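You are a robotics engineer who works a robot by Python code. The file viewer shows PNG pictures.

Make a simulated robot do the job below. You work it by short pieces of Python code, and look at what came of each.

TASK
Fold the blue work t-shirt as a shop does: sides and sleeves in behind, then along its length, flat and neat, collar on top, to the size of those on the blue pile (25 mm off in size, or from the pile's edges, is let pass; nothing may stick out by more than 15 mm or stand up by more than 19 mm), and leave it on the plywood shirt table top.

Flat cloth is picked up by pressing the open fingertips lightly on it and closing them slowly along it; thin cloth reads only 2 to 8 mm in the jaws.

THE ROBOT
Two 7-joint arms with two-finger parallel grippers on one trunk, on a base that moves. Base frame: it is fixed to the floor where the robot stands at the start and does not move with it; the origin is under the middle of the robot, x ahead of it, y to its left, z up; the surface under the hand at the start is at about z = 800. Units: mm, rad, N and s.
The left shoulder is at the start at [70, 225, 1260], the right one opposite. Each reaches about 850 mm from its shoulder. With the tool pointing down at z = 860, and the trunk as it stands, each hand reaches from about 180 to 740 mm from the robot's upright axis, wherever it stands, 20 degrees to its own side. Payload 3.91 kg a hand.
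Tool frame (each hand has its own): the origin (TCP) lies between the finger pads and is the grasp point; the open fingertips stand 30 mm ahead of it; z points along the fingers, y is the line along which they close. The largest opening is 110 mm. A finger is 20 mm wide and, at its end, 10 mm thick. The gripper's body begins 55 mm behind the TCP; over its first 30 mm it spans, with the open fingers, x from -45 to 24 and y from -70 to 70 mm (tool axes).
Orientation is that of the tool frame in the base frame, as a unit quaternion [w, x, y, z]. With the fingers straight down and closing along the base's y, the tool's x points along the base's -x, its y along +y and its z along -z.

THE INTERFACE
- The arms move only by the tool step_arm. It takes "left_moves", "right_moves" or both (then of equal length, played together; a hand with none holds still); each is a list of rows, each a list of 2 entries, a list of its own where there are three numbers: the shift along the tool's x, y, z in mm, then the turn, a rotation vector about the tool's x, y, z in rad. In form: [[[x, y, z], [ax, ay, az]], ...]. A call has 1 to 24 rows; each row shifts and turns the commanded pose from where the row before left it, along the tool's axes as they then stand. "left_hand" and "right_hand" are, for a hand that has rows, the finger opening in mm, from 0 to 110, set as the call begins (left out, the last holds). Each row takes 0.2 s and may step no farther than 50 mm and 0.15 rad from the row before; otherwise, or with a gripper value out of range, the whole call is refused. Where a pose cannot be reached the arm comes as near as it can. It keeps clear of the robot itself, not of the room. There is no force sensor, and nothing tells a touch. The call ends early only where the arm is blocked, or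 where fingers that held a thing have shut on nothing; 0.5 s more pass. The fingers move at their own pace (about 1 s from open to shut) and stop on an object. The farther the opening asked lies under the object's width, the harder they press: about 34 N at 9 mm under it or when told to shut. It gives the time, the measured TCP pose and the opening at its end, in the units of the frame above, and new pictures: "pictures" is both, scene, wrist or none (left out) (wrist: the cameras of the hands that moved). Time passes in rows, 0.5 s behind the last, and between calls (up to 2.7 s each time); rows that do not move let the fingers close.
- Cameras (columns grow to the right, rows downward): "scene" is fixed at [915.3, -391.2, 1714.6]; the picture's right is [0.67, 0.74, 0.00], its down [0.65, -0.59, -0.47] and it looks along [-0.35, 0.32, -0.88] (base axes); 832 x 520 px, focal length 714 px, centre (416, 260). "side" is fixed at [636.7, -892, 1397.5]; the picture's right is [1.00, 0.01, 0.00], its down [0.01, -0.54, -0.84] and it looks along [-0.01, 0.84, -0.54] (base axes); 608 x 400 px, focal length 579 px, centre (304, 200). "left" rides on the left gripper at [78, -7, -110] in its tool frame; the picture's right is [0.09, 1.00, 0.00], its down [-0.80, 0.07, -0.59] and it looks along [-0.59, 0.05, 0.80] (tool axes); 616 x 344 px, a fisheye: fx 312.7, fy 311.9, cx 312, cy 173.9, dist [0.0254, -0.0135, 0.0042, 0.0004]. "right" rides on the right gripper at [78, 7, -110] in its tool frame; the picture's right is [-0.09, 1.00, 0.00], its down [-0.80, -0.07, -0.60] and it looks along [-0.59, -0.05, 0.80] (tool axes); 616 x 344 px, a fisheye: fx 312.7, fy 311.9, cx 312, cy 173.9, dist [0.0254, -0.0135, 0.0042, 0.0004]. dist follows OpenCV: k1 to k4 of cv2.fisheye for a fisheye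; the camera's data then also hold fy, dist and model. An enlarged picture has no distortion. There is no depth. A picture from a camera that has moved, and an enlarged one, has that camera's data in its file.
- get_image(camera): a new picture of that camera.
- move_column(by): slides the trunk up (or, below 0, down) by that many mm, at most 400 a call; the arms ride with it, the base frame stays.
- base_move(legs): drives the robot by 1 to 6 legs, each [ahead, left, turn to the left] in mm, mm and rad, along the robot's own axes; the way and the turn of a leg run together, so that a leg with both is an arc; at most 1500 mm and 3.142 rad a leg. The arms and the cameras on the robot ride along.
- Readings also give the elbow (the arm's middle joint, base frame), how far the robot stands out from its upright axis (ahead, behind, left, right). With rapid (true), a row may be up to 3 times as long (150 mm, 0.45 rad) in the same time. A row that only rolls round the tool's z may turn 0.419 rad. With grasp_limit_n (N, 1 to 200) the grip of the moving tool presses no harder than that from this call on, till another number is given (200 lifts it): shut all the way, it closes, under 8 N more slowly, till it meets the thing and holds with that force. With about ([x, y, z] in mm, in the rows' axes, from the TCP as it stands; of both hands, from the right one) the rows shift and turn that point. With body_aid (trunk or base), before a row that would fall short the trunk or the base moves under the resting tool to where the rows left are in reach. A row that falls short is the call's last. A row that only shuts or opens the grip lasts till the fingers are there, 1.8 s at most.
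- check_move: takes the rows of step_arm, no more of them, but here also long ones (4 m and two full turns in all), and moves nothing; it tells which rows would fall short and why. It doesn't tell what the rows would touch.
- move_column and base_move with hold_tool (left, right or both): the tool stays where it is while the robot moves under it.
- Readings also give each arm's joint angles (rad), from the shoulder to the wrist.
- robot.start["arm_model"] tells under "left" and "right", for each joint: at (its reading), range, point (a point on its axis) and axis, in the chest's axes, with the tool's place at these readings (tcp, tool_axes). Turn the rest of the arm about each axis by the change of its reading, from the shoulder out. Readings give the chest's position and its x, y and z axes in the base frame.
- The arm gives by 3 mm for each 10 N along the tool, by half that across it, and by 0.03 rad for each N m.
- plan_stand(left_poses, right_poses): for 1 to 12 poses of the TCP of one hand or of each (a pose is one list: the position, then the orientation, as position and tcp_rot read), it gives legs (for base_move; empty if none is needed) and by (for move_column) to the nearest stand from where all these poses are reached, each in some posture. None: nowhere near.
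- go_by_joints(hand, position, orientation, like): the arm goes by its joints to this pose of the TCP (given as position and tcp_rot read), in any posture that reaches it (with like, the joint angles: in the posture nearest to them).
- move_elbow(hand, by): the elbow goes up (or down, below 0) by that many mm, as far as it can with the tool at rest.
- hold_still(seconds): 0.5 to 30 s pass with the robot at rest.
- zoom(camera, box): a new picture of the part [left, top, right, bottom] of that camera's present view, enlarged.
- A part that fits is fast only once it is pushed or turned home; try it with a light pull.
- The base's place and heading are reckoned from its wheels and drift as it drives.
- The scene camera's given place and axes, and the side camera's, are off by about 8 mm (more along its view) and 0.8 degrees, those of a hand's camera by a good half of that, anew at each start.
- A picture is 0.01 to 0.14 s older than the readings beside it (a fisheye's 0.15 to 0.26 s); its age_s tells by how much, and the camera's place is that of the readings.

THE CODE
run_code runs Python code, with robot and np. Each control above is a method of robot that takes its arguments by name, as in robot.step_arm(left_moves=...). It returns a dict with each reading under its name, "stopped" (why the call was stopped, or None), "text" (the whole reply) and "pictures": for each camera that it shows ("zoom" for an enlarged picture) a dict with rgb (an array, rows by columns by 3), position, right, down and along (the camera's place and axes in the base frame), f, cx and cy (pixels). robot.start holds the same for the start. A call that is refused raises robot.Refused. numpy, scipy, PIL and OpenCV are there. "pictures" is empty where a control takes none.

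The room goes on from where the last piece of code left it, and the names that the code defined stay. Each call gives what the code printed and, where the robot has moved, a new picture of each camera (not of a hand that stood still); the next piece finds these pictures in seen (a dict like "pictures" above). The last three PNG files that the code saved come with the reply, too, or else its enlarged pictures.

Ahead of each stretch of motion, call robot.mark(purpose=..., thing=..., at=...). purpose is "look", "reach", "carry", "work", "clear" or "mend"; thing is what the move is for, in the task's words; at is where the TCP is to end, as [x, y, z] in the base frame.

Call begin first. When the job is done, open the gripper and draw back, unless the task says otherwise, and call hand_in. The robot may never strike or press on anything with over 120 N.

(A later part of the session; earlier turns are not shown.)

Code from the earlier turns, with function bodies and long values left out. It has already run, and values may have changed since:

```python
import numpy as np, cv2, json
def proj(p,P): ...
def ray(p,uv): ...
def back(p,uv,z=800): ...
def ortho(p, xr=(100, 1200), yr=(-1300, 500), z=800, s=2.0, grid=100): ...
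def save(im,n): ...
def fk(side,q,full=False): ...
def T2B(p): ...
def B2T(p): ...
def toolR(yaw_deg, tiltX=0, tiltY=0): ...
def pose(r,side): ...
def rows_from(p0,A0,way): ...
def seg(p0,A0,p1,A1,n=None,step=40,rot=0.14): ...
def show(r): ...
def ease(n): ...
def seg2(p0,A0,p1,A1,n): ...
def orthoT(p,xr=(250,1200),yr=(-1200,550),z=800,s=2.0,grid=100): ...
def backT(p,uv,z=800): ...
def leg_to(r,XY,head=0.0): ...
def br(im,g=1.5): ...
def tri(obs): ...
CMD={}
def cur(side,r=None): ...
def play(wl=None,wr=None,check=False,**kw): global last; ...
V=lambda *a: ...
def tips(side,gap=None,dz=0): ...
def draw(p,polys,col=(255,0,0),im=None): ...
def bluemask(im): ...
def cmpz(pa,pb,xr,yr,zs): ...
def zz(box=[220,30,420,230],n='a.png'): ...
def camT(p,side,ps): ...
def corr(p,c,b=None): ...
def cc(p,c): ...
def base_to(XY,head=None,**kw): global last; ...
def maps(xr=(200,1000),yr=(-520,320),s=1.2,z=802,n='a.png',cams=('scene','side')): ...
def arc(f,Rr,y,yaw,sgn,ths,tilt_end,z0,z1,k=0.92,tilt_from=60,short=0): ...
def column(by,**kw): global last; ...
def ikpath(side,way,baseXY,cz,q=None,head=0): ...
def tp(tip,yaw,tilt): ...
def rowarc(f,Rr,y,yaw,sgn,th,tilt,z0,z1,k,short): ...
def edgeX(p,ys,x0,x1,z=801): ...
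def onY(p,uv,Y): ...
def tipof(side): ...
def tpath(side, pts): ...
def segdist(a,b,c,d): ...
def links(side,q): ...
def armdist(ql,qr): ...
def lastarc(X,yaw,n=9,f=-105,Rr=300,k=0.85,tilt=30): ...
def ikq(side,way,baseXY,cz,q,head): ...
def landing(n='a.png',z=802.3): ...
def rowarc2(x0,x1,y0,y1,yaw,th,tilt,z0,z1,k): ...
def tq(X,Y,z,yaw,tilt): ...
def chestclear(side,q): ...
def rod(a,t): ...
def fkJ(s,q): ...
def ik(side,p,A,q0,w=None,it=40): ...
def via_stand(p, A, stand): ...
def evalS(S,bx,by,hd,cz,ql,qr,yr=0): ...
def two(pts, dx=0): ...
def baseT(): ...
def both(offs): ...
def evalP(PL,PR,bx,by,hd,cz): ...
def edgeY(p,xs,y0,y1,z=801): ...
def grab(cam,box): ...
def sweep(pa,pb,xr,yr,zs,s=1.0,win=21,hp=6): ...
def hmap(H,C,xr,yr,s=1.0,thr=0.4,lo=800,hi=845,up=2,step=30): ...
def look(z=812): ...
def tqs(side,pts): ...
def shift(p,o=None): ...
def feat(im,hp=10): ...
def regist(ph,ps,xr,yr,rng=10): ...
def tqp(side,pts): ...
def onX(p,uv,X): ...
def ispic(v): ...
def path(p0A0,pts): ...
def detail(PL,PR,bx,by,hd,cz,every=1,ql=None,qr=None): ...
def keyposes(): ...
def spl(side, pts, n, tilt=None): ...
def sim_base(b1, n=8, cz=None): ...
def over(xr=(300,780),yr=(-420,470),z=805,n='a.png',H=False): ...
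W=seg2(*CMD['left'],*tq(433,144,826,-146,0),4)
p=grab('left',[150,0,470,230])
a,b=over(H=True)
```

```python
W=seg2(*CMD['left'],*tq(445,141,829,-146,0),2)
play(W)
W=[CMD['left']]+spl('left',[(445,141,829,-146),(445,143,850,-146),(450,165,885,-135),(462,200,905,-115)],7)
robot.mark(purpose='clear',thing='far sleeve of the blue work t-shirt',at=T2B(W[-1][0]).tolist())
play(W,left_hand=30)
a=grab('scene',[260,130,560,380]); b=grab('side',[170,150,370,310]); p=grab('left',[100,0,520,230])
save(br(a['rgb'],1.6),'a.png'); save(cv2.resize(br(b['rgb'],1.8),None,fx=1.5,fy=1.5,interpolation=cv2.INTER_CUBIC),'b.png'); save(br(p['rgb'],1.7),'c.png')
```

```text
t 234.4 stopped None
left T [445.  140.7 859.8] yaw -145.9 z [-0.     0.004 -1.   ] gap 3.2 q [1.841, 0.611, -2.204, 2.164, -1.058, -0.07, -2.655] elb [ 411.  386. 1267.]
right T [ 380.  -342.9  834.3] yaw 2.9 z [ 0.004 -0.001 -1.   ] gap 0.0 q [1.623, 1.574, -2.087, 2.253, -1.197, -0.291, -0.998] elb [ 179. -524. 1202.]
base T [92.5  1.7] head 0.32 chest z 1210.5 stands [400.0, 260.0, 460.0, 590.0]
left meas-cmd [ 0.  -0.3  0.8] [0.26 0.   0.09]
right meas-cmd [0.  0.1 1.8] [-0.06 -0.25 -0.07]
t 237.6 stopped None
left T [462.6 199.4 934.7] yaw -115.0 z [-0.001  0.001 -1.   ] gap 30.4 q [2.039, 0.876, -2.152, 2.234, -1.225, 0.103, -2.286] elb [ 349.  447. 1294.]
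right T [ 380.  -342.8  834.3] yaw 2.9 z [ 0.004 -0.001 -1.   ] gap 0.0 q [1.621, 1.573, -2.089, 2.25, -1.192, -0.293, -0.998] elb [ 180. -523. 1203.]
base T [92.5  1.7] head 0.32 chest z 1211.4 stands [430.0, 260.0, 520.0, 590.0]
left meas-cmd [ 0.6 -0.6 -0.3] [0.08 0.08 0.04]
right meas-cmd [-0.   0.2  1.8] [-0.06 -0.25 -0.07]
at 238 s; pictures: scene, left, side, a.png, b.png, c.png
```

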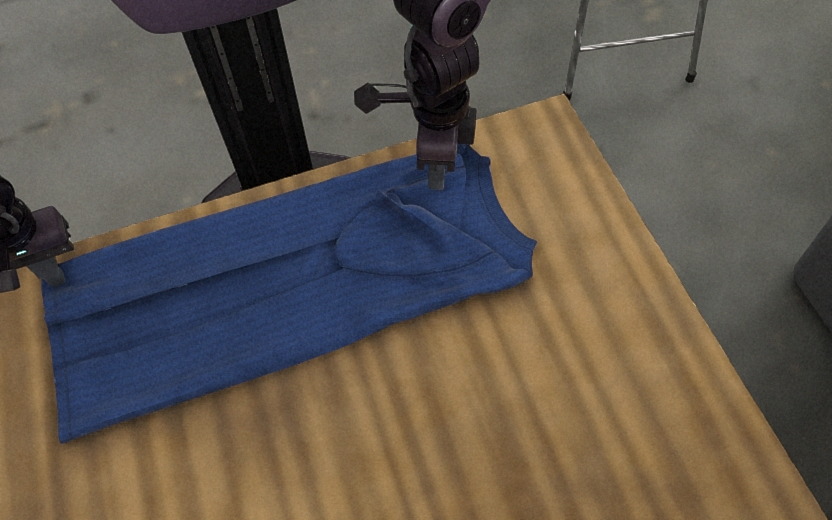

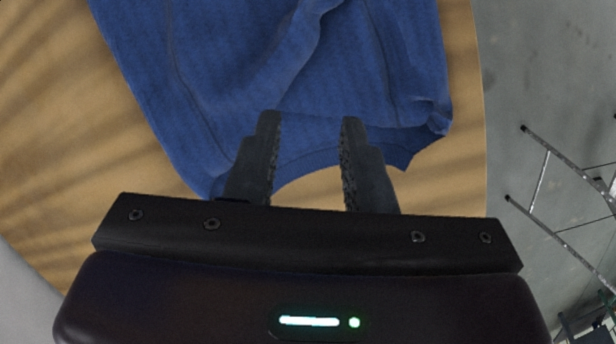

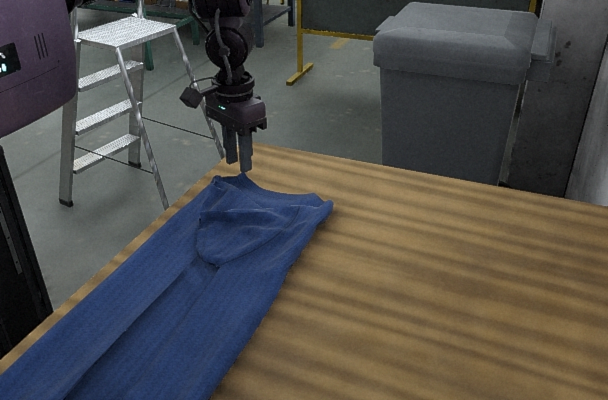

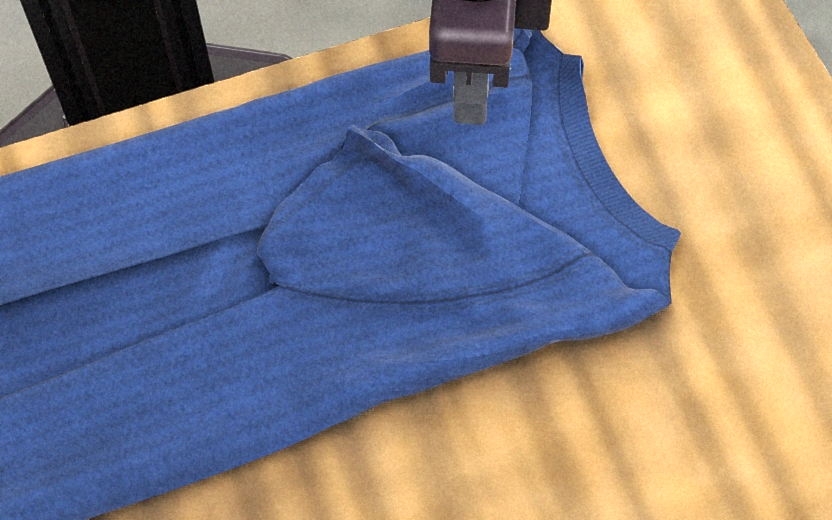

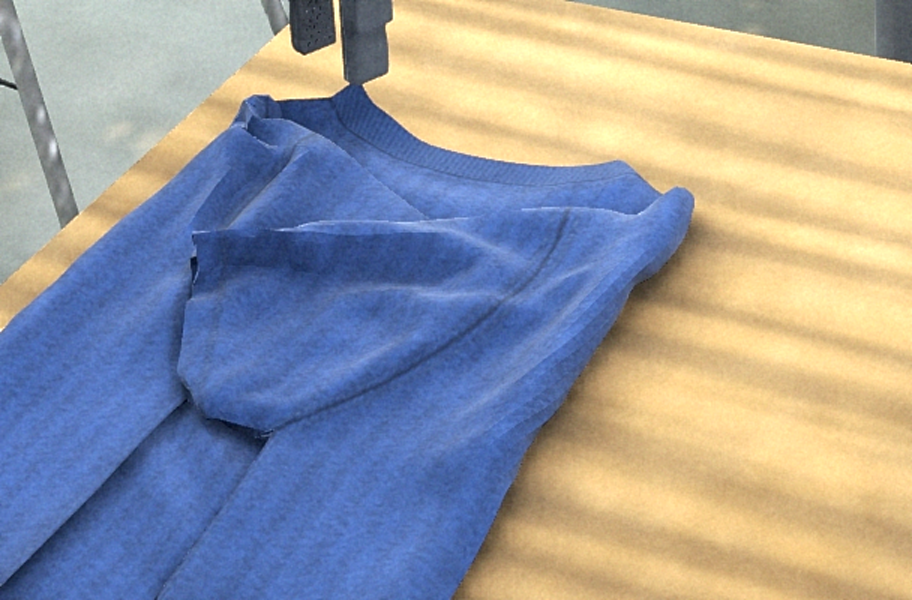

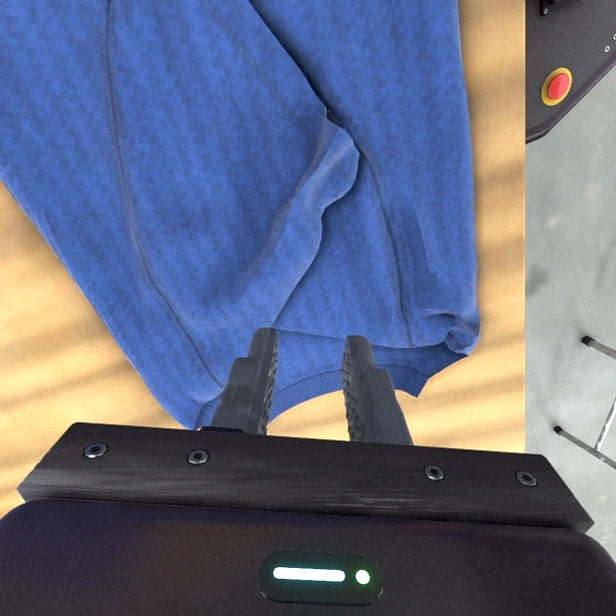

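```python
Za=grab('scene',[360,165,470,255]); Zb=grab('side',[185,195,265,250]); Zc=grab('left',[260,0,380,110])
save(br(Za['rgb'],1.9),'a.png'); save(cv2.resize(br(Zb['rgb'],2.0),None,fx=1.5,fy=1.5,interpolation=cv2.INTER_CUBIC),'b.png')
xr=(340,640); yr=(0,330)
a=grab('scene',[310,130,550,330]); b=grab('side',[180,160,345,290])
H,C=sweep(a,b,xr,yr,np.arange(800,846,0.5),s=0.67,win=24,hp=7)
save(np.hstack([hmap(H,C,xr,yr,thr=0.3,step=20,up=2,hi=845),cv2.resize(br(orthoT(a,xr,yr,825,0.67,25),1.7),None,fx=2,fy=2)]),'c.png')
```

```text
at 238 s; pictures: a.png, b.png, c.png
```

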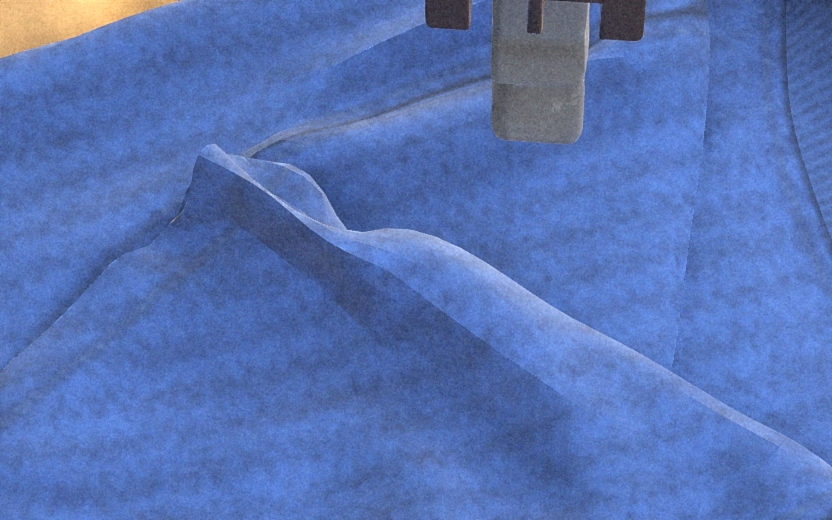

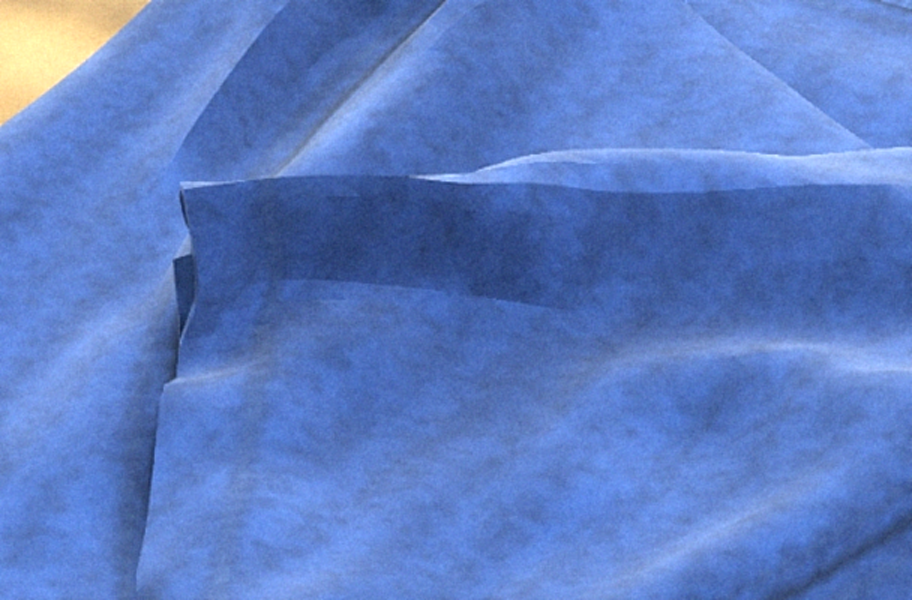

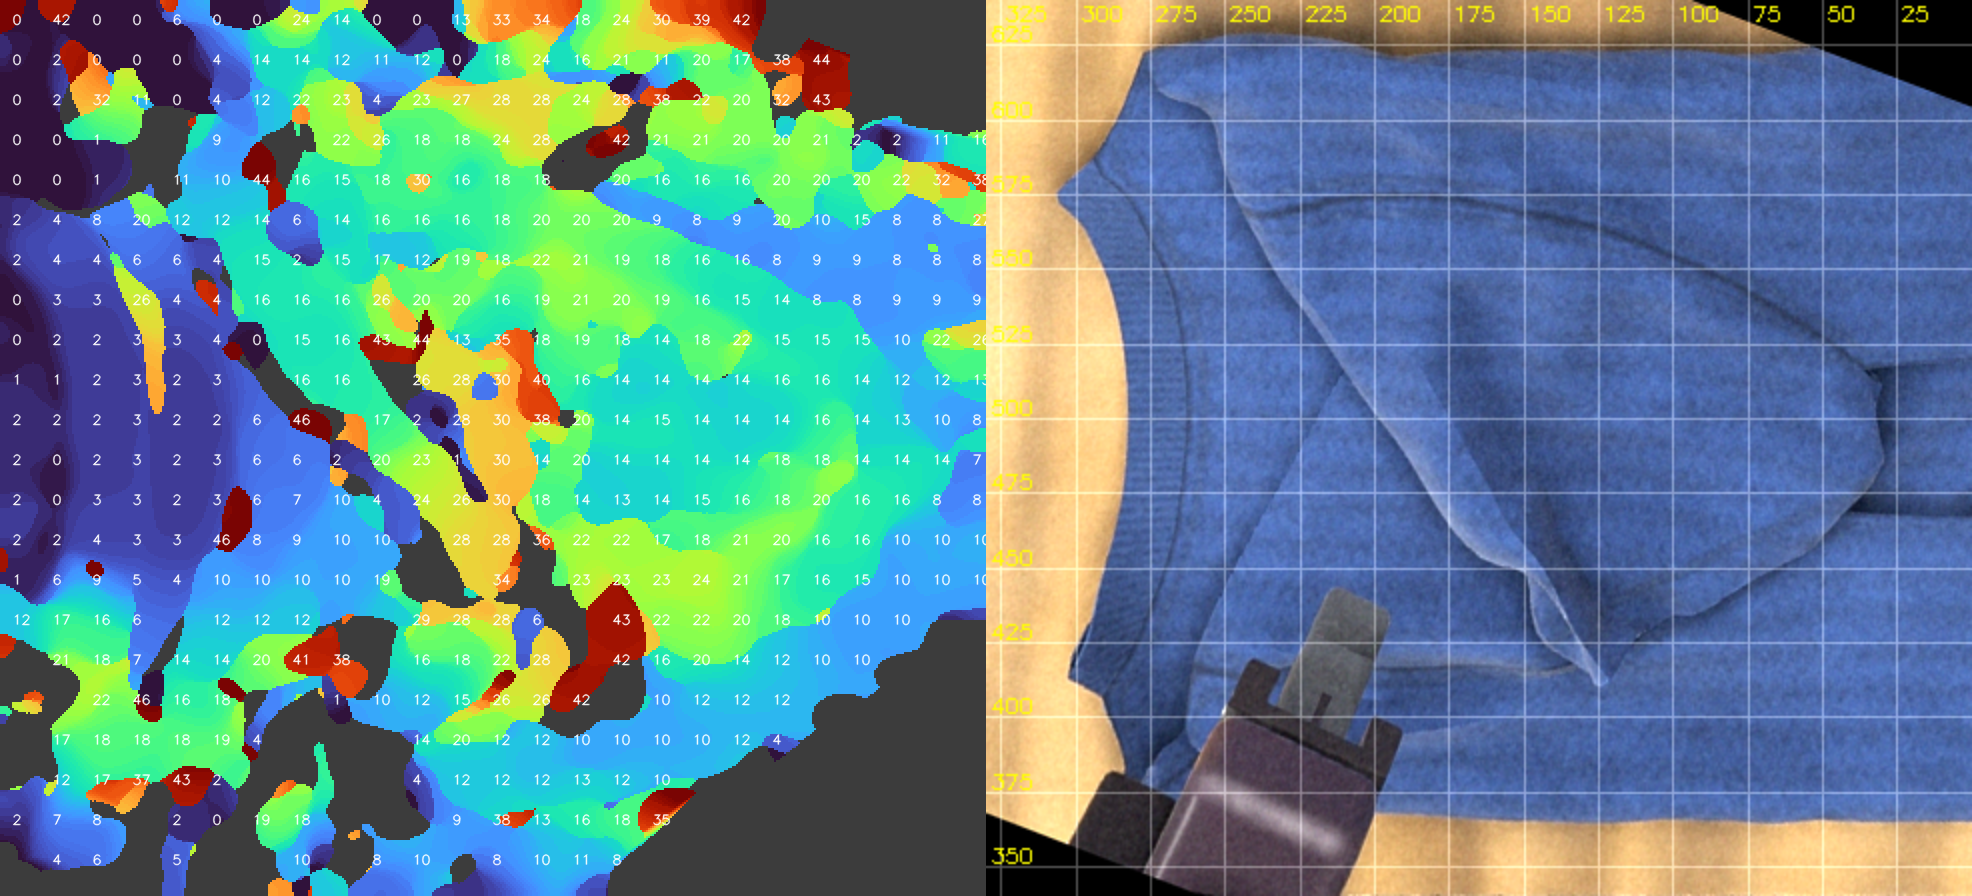

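```python
save(br(Zc['rgb'],1.9),'a.png')
pl=cc(robot.get_image(camera='left')['pictures']['left'],'left')
save(br(orthoT(grab('left',[150,0,470,200]),(340,640),(60,330),822,0.4,25),1.7),'b.png')
```

```text
at 238 s; pictures: a.png, b.png
```

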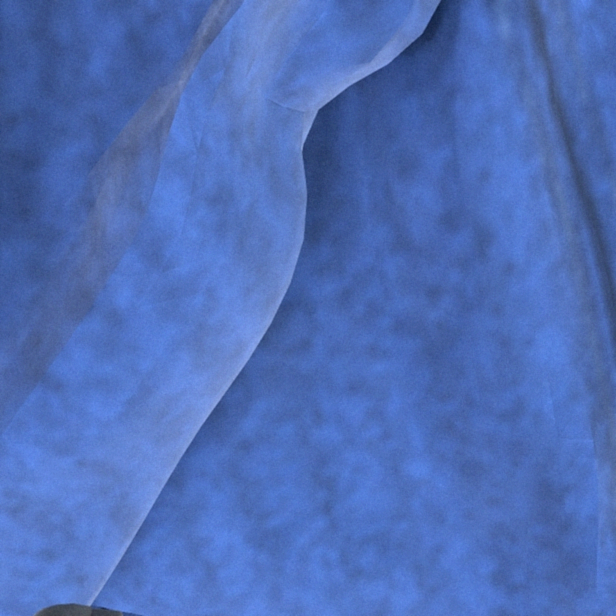

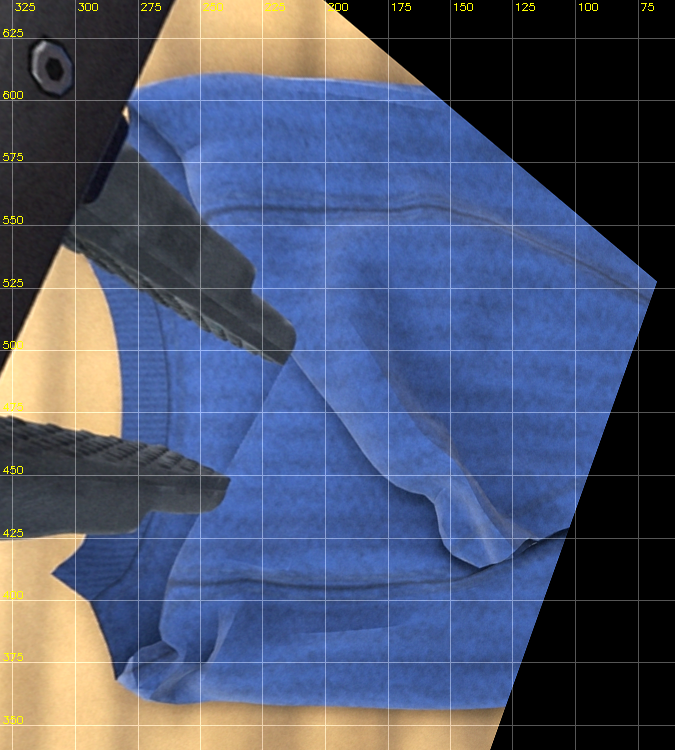

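```python
W=spl('left',[(462,200,905,-115),(452,165,870,-75),(447,145,845,-55)],9)+[tq(445,149,826,-55,0),tq(443,152,812,-55,0),tq(443,152,805.5,-55,0),tq(443,152,805.5,-55,0),tq(443,152,805.5,-55,0),tq(443,152,825,-55,0),tq(441,158,850,-55,0),tq(432,175,868,-58,0)]
rr=rows_from(*CMD['left'],W); print(len(W),max(np.linalg.norm(r[0]) for r in rr),max(np.linalg.norm(r[1]) for r in rr))
print(evalP(W,[CMD['right']]*len(W),92.5,1.7,0.3,1211))
```

```text
17 26.343879744638983 0.14539347747136055
(0, 0, 417, 209)
at 238 s; pictures: none, as the robot has not moved
```

```python
robot.mark(purpose='mend',thing='far sleeve of the blue work t-shirt: pat it flat',at=T2B(W[11][0]).tolist())
play(W,left_hand=24)
def tops(xr=(340,640),yr=(0,330),sb=[310,130,550,330],db=[180,160,345,290],z=820,hi=845):
    a=grab('scene',sb); b=grab('side',db)
    H,C=sweep(a,b,xr,yr,np.arange(800,846,0.5),s=0.67,win=24,hp=7)
    save(np.hstack([hmap(H,C,xr,yr,thr=0.3,step=20,up=2,hi=hi),cv2.resize(br(orthoT(a,xr,yr,z,0.67,25),1.7),None,fx=2,fy=2)]),'c.png'); return a,b
b=grab('side',[170,150,370,310]); p=grab('left',[150,0,470,230])
save(cv2.resize(br(b['rgb'],1.8),None,fx=1.5,fy=1.5,interpolation=cv2.INTER_CUBIC),'b.png'); save(br(p['rgb'],1.7),'a.png')
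a,b=tops()
```

```text
t 241.4 stopped None
left T [432.3 174.4 898. ] yaw -57.8 z [ 0.001 -0.004 -1.   ] gap 23.2 q [1.874, 0.827, -2.096, 2.288, -1.21, -0.038, -1.18] elb [ 371.  436. 1264.]
right T [ 380.1 -342.8  834.2] yaw 2.9 z [ 0.003 -0.003 -1.   ] gap 0.0 q [1.627, 1.574, -2.084, 2.253, -1.203, -0.288, -0.997] elb [ 179. -524. 1200.]
base T [92.5  1.7] head 0.32 chest z 1208.9 stands [410.0, 260.0, 510.0, 590.0]
left meas-cmd [ 0.3 -0.6 -0. ] [-0.25 -0.04  0.22]
right meas-cmd [0.1 0.2 1.7] [-0.2  -0.16 -0.07]
at 241 s; pictures: scene, left, side, b.png, a.png, c.png
```

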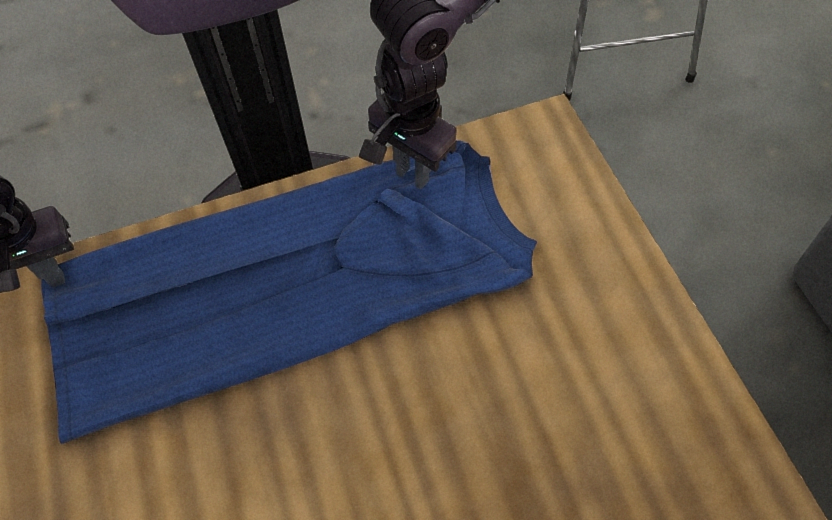

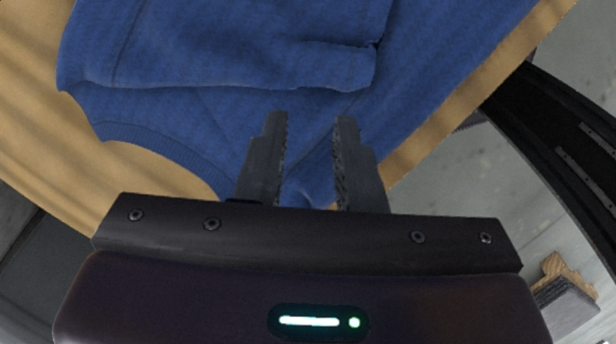

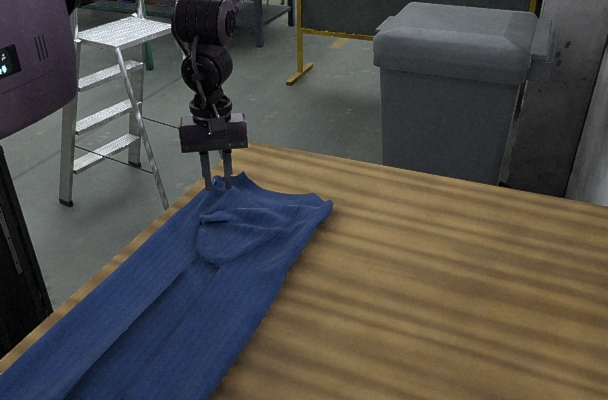

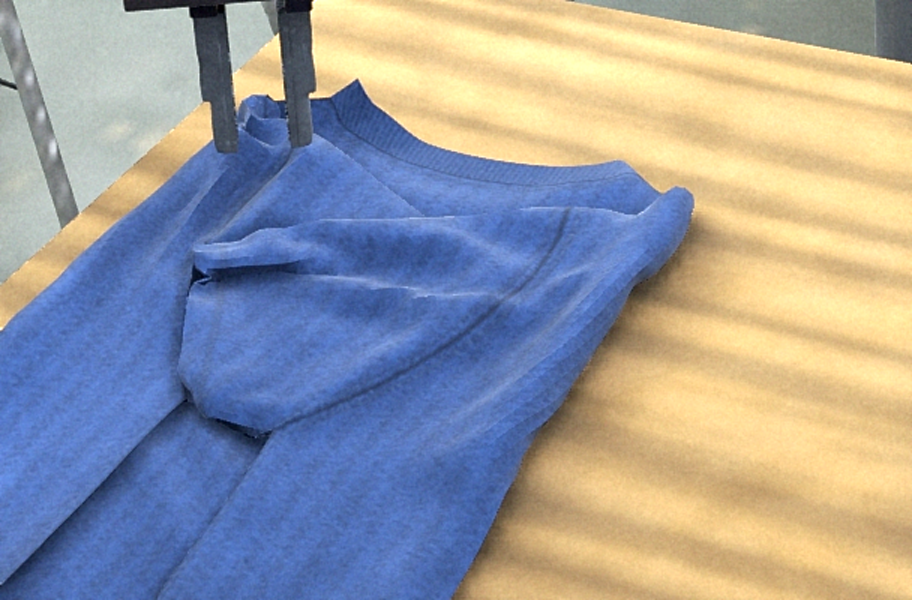

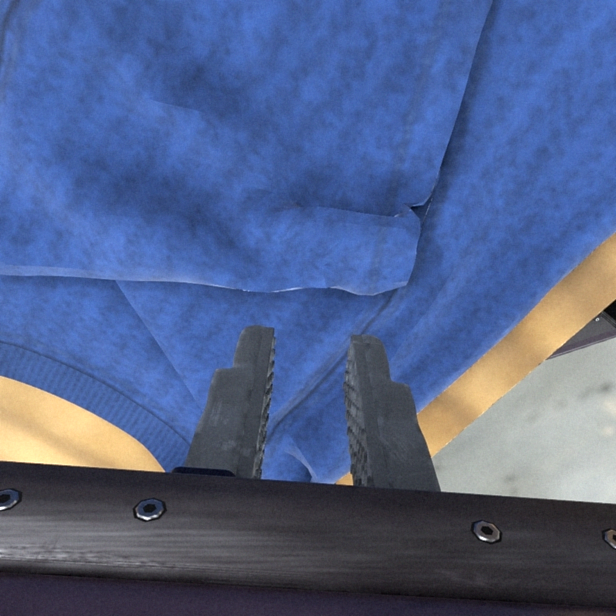

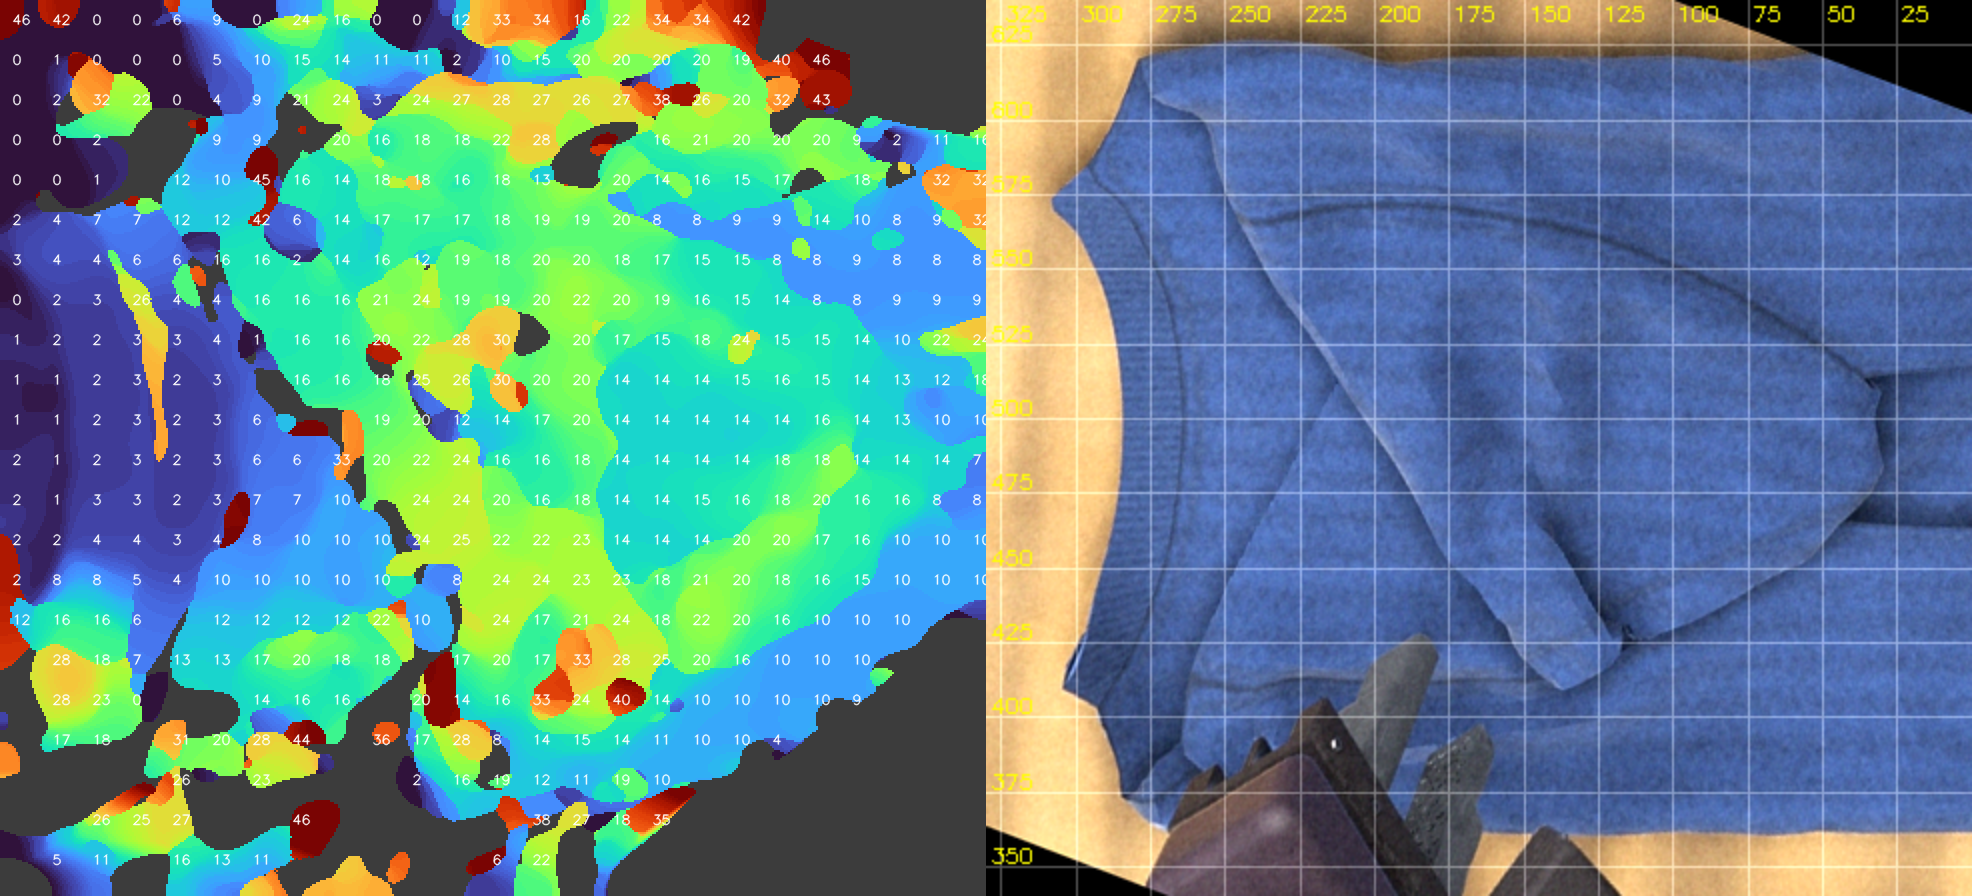

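```python
p=grab('left',[240,10,420,140]); p2=grab('left',[150,0,470,230])
save(np.hstack([br(orthoT(p2,(340,520),(90,310),821,0.3,25),1.8),br(orthoT(a,(340,520),(90,310),821,0.3,25),1.8)]),'a.png')
Zb=grab('side',[188,200,248,240]); save(cv2.resize(br(Zb['rgb'],2.1),None,fx=1.5,fy=1.5,interpolation=cv2.INTER_CUBIC),'b.png'); save(br(p['rgb'],1.9),'c.png')
```

```text
at 241 s; pictures: a.png, b.png, c.png
```

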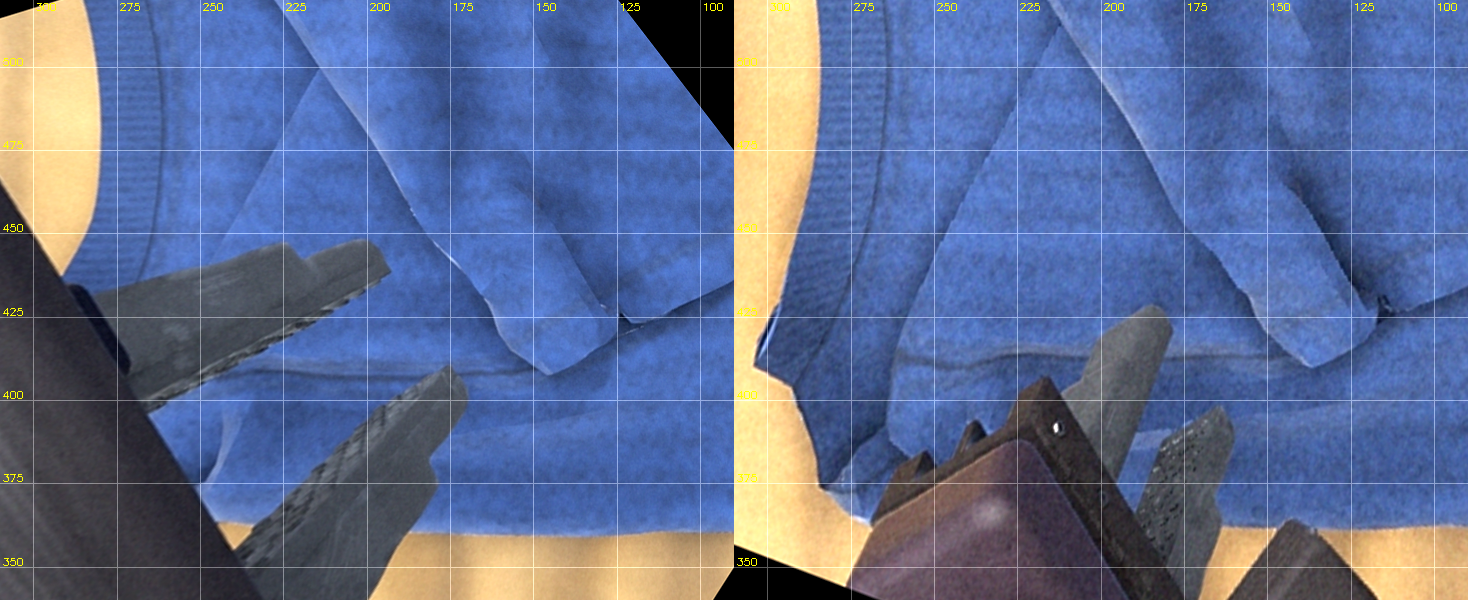

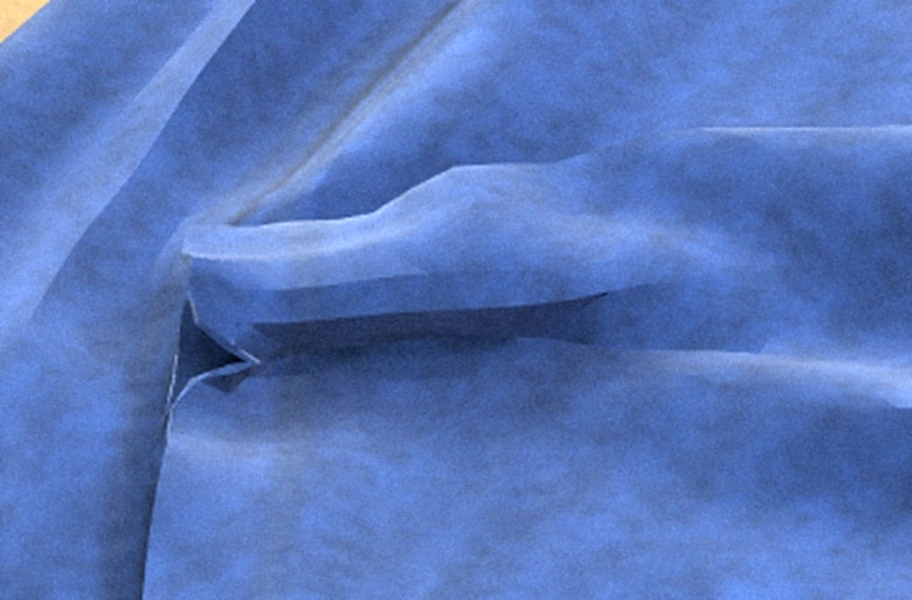

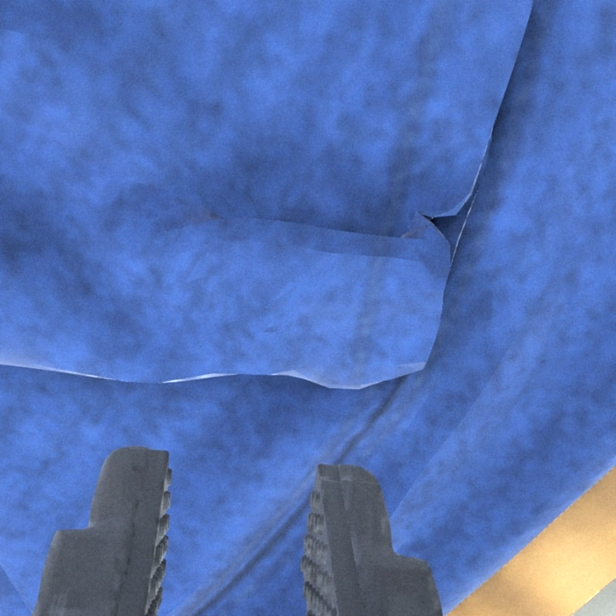

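```python
W=spl('left',[(432,175,868,-58),(398,200,855,-25),(381,208,828,0),(380,214,809,0)],9)+[tq(380,y,z,0,0) for y,z in((224,807.5),(238,807.5),(252,807.5),(266,807),(280,807),(292,807),(300,812),(302,835),(295,860))]
rr=rows_from(*CMD['left'],W); print(len(W),max(np.linalg.norm(r[0]) for r in rr),max(np.linalg.norm(r[1]) for r in rr))
print(evalP(W,[CMD['right']]*len(W),92.5,1.7,0.3,1211))
if max(np.linalg.norm(r[1]) for r in rr)<0.15:
    robot.mark(purpose='mend',thing='near shoulder of the blue work t-shirt: smooth it',at=T2B(W[-4][0]).tolist())
    play(W)
    b=grab('side',[170,150,370,310]); p=grab('left',[150,0,470,230])
    save(cv2.resize(br(b['rgb'],1.8),None,fx=1.5,fy=1.5,interpolation=cv2.INTER_CUBIC),'b.png'); save(br(p['rgb'],1.7),'c.png')
    a,b=over()
```

```text
18 25.96150997149434 0.19967937412755787
(0, 0, 450, 172)
at 241 s; pictures: none, as the robot has not moved
```

```python
def lim(side,W):
    rr=rows_from(*CMD[side],W); return len(W),round(max(np.linalg.norm(r[0]) for r in rr),1),round(max(np.linalg.norm(r[1]) for r in rr),3)
W=spl('left',[(432,175,868,-58),(400,198,856,-32),(382,208,830,-10),(380,214,809,-4)],11)+[tq(380,y,z,0,0) for y,z in((224,807.5),(238,807.5),(252,807.5),(266,807),(280,807),(292,807),(300,812),(302,835),(295,860))]
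print(lim('left',W)); assert lim('left',W)[2]<0.15
robot.mark(purpose='mend',thing='near shoulder of the blue work t-shirt: smooth it',at=T2B(W[-4][0]).tolist())
play(W)
b=grab('side',[170,150,370,310]); p=grab('left',[150,0,470,230])
save(cv2.resize(br(b['rgb'],1.8),None,fx=1.5,fy=1.5,interpolation=cv2.INTER_CUBIC),'b.png'); save(br(p['rgb'],1.7),'c.png')
a,b=over()
```

```text
(20, np.float64(26.0), np.float64(0.124))
t 245.8 stopped None
left T [380.7 294.7 889.9] yaw 0.0 z [-0.006 -0.001 -1.   ] gap 23.2 q [1.792, 1.442, -2.058, 2.409, -1.37, -0.176, -0.632] elb [ 218.  522. 1215.]
right T [ 380.  -342.7  834.3] yaw 2.9 z [ 0.003 -0.003 -1.   ] gap 0.0 q [1.621, 1.569, -2.089, 2.248, -1.192, -0.291, -0.998] elb [ 181. -523. 1203.]
base T [92.5  1.7] head 0.32 chest z 1211.3 stands [390.0, 260.0, 590.0, 590.0]
left meas-cmd [ 0.7 -0.3 -0.1] [-0.06  0.34  0.03]
right meas-cmd [0.  0.3 1.8] [-0.2  -0.16 -0.07]
at 246 s; pictures: scene, left, side, b.png, c.png, a.png
```

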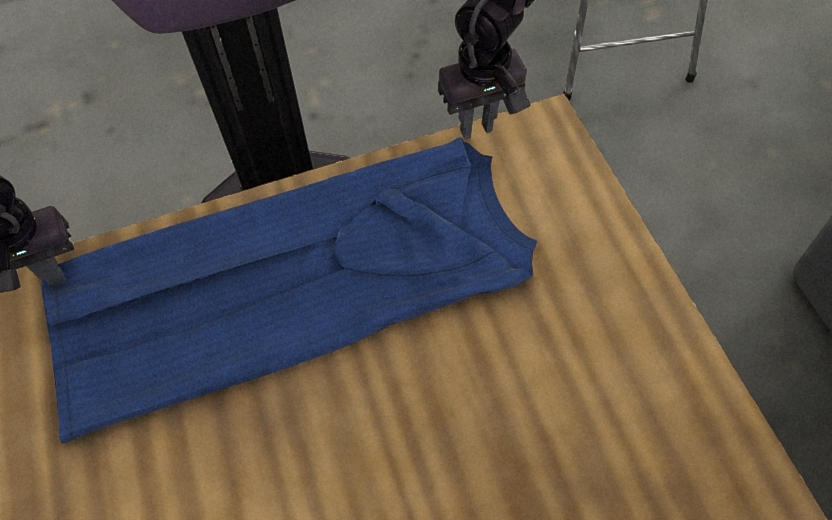

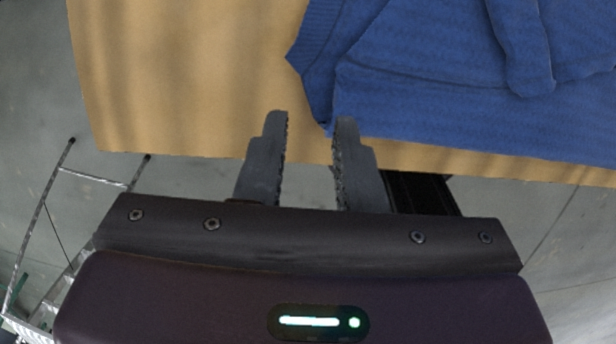

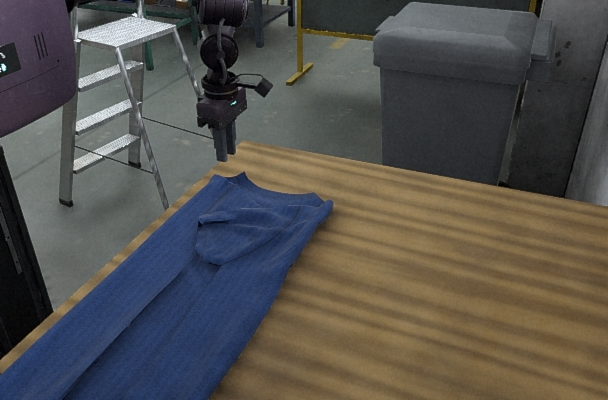

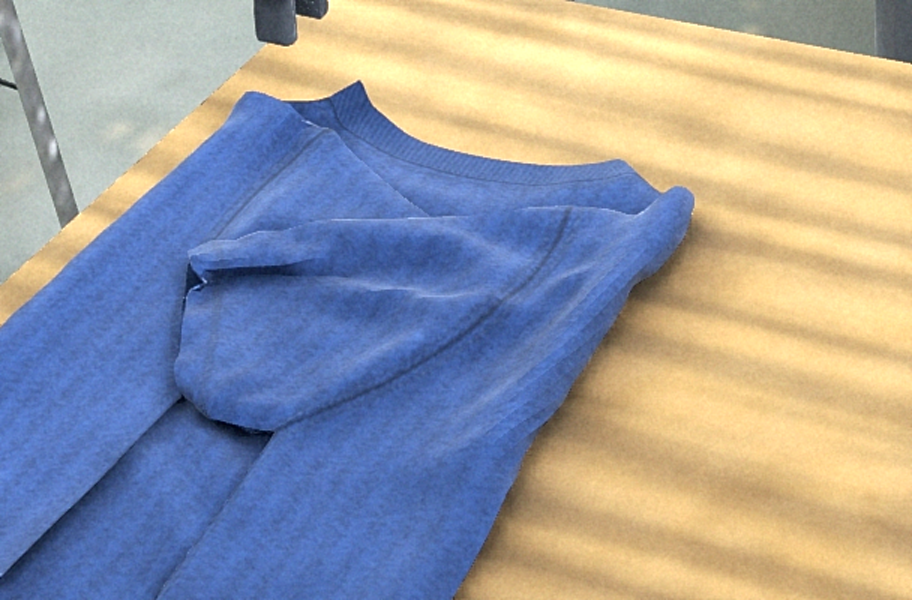

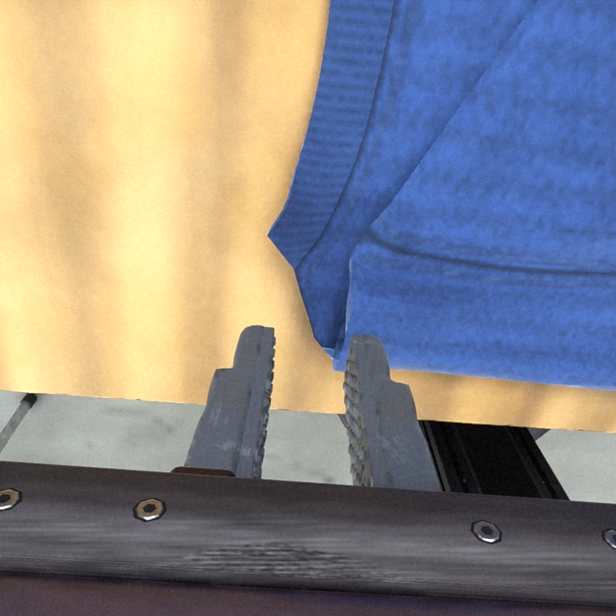

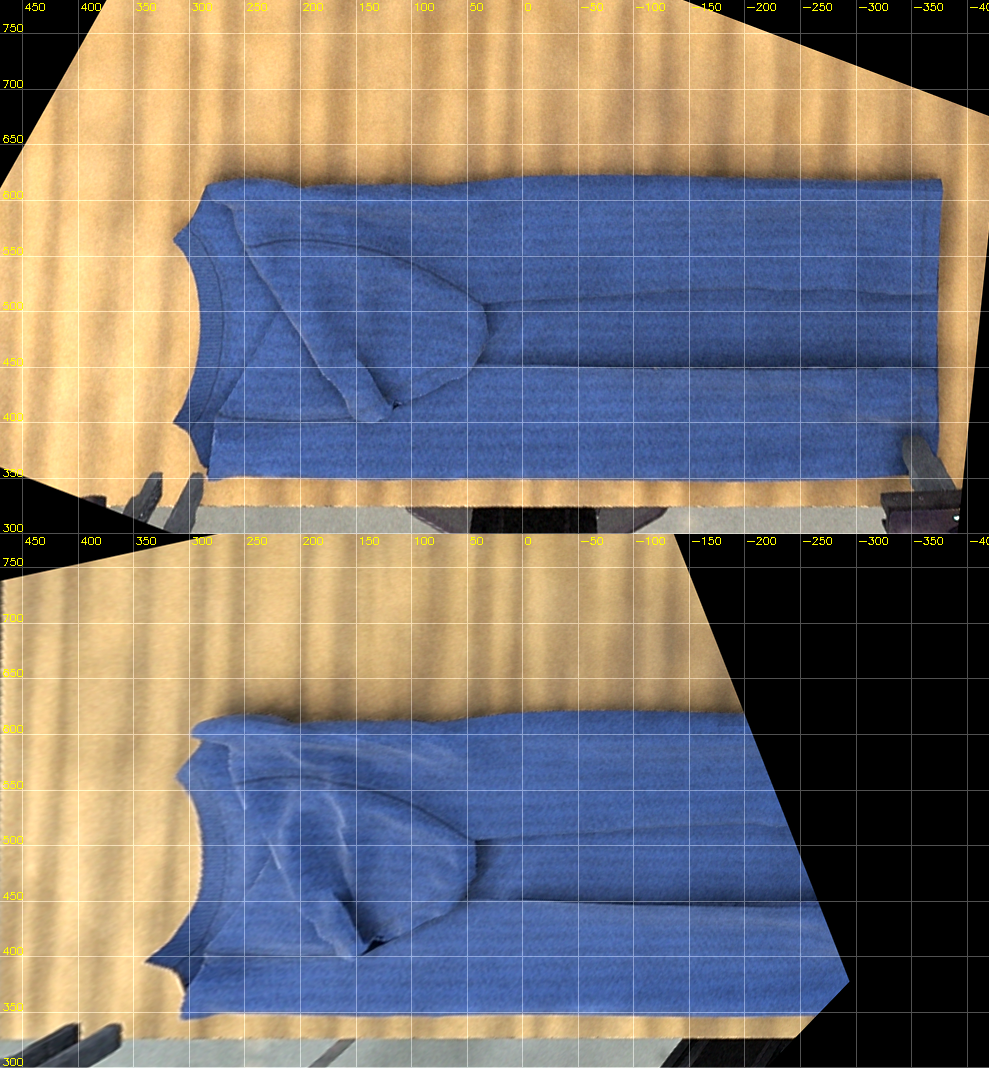

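```python
qlA=np.array([1.768,0.607,-2.183,1.583,-1.066,0.152,-0.243]); qrA=np.array([1.747,-0.318,-2.026,1.587,-1.058,0.157,-0.026])
XN,XF=376,591
def feas(y,z,t,bx,hd,cz,ql,qr):
    QL,EL=ikq('left',[tq(XF,y,z,0,t)],(bx,0),cz,ql,hd); QR,ER=ikq('right',[tq(XN,y,z,0,t)],(bx,0),cz,qr,hd)
    ad=armdist(QL[0],QR[0]); cl=min(chestclear('left',QL[0]),chestclear('right',QR[0]))
    return (EL[0]<2 and ER[0]<2 and ad>108 and cl>125),QL[0],QR[0],(EL[0],ER[0],int(ad),int(cl))
def yrange(z,t,bx,hd,cz):
    ql,qr=qlA,qrA
    for zz_ in np.linspace(cz-391,z,4): ok,ql,qr,_=feas(-40,zz_,t,bx,hd,cz,ql,qr)
    if not ok: return None
    out=[]
    for sg in(-1,1):
        y=-40;a,b=ql,qr
        while abs(y)<500:
            ok,a,b,info=feas(y+sg*20,z,t,bx,hd,cz,a,b)
            if not ok: break
            y+=sg*20
        out.append(y)
    return tuple(out)
import time as _t; t0=_t.time()
for bx in(0,35,70):
  for hd in(-30,-20,-10):
    print(bx,hd,[(cz,[yrange(z,0,bx,hd,cz) for z in(810,930,1050,1150)]) for cz in(1211,1320)])
print(_t.time()-t0)
```

```text
0 -30 [(1211, [(-260, 0), (-280, 0), (-240, 0), (-180, 20)]), (1320, [(-220, 0), (-260, 0), (-280, 0), (-260, 0)])]
0 -20 [(1211, [(-200, 60), (-220, 60), (-200, 60), (-80, 80)]), (1320, [(-140, 60), (-200, 60), (-220, 60), (-200, 60)])]
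0 -10 [(1211, [(-140, 120), (-140, 120), (-100, 120), None]), (1320, [(-60, 120), (-140, 120), (-140, 120), (-100, 120)])]
35 -30 [(1211, [(-300, 20), (-300, 20), (-280, 0), (-220, 20)]), (1320, [(-240, 20), (-300, 0), (-300, 20), (-280, 0)])]
35 -20 [(1211, [(-240, 60), (-240, 60), (-240, 80), (-160, 80)]), (1320, [(-180, 80), (-240, 60), (-240, 60), (-240, 80)])]
35 -10 [(1211, [(-160, 120), (-180, 120), (-160, 140), (-60, 100)]), (1320, [(-120, 120), (-160, 120), (-180, 120), (-160, 140)])]
70 -30 [(1211, [(-320, 20), (-340, -20), None, (-260, -20)]), (1320, [(-280, 40), (-320, 20), (-340, -40), None])]
70 -20 [(1211, [(-240, 80), (-260, 20), (-260, -20), (-200, 40)]), (1320, [(-220, 80), (-260, 80), (-260, 20), (-260, -20)])]
70 -10 [(1211, [(-180, 120), (-200, 120), (-180, 40), (-180, 140)]), (1320, [(-140, 140), (-180, 120), (-200, 120), (-180, 40)])]
4.3782877922058105
at 246 s; pictures: none, as the robot has not moved
```

```python
W=spl('left',[(380,295,860,0),(480,262,872,0),(590,216,858,0),(609,207,830,0)],9)
W+=[tq(610,y,z,0,0) for y,z in((207,812),(207,802.5),(207,802.5),(207,802.5),(207,822),(190,842),(150,846),(115,836),(107,815),(107,802.5),(107,802.5),(107,802.5),(107,825),(85,852),(50,868))]
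print(lim('left',W),evalP(W,[CMD['right']]*len(W),92.5,1.7,0.3,1211)); assert lim('left',W)[1]<50
robot.mark(purpose='work',thing='far side fold of the blue work t-shirt: press it',at=T2B(W[18][0]).tolist())
play(W,left_hand=40)
b=grab('side',[170,150,370,310]); p=grab('left',[0,0,400,230])
save(cv2.resize(br(b['rgb'],1.8),None,fx=1.5,fy=1.5,interpolation=cv2.INTER_CUBIC),'b.png'); save(br(p['rgb'],1.7),'a.png')
a,b=tops()
```

```text
(24, np.float64(40.2), np.float64(0.0)) (0, 0, 414, 229)
t 251.6 stopped None
left T [610.3  49.8 897.2] yaw 0.0 z [-0.003  0.004 -1.   ] gap 40.2 q [1.726, 0.236, -1.962, 1.414, -1.244, 0.201, -0.391] elb [ 456.  279. 1248.]
right T [ 380.1 -343.5  834.3] yaw 2.9 z [ 0.004 -0.001 -1.   ] gap 0.0 q [1.625, 1.576, -2.086, 2.257, -1.201, -0.291, -0.997] elb [ 179. -524. 1201.]
base T [92.5  1.7] head 0.32 chest z 1209.8 stands [620.0, 260.0, 350.0, 590.0]
left meas-cmd [ 0.3 -0.2 -0.8] [0.2  0.16 0.03]
right meas-cmd [ 0.1 -0.5  1.8] [-0.06 -0.25 -0.07]
at 252 s; pictures: scene, left, side, b.png, a.png, c.png
```

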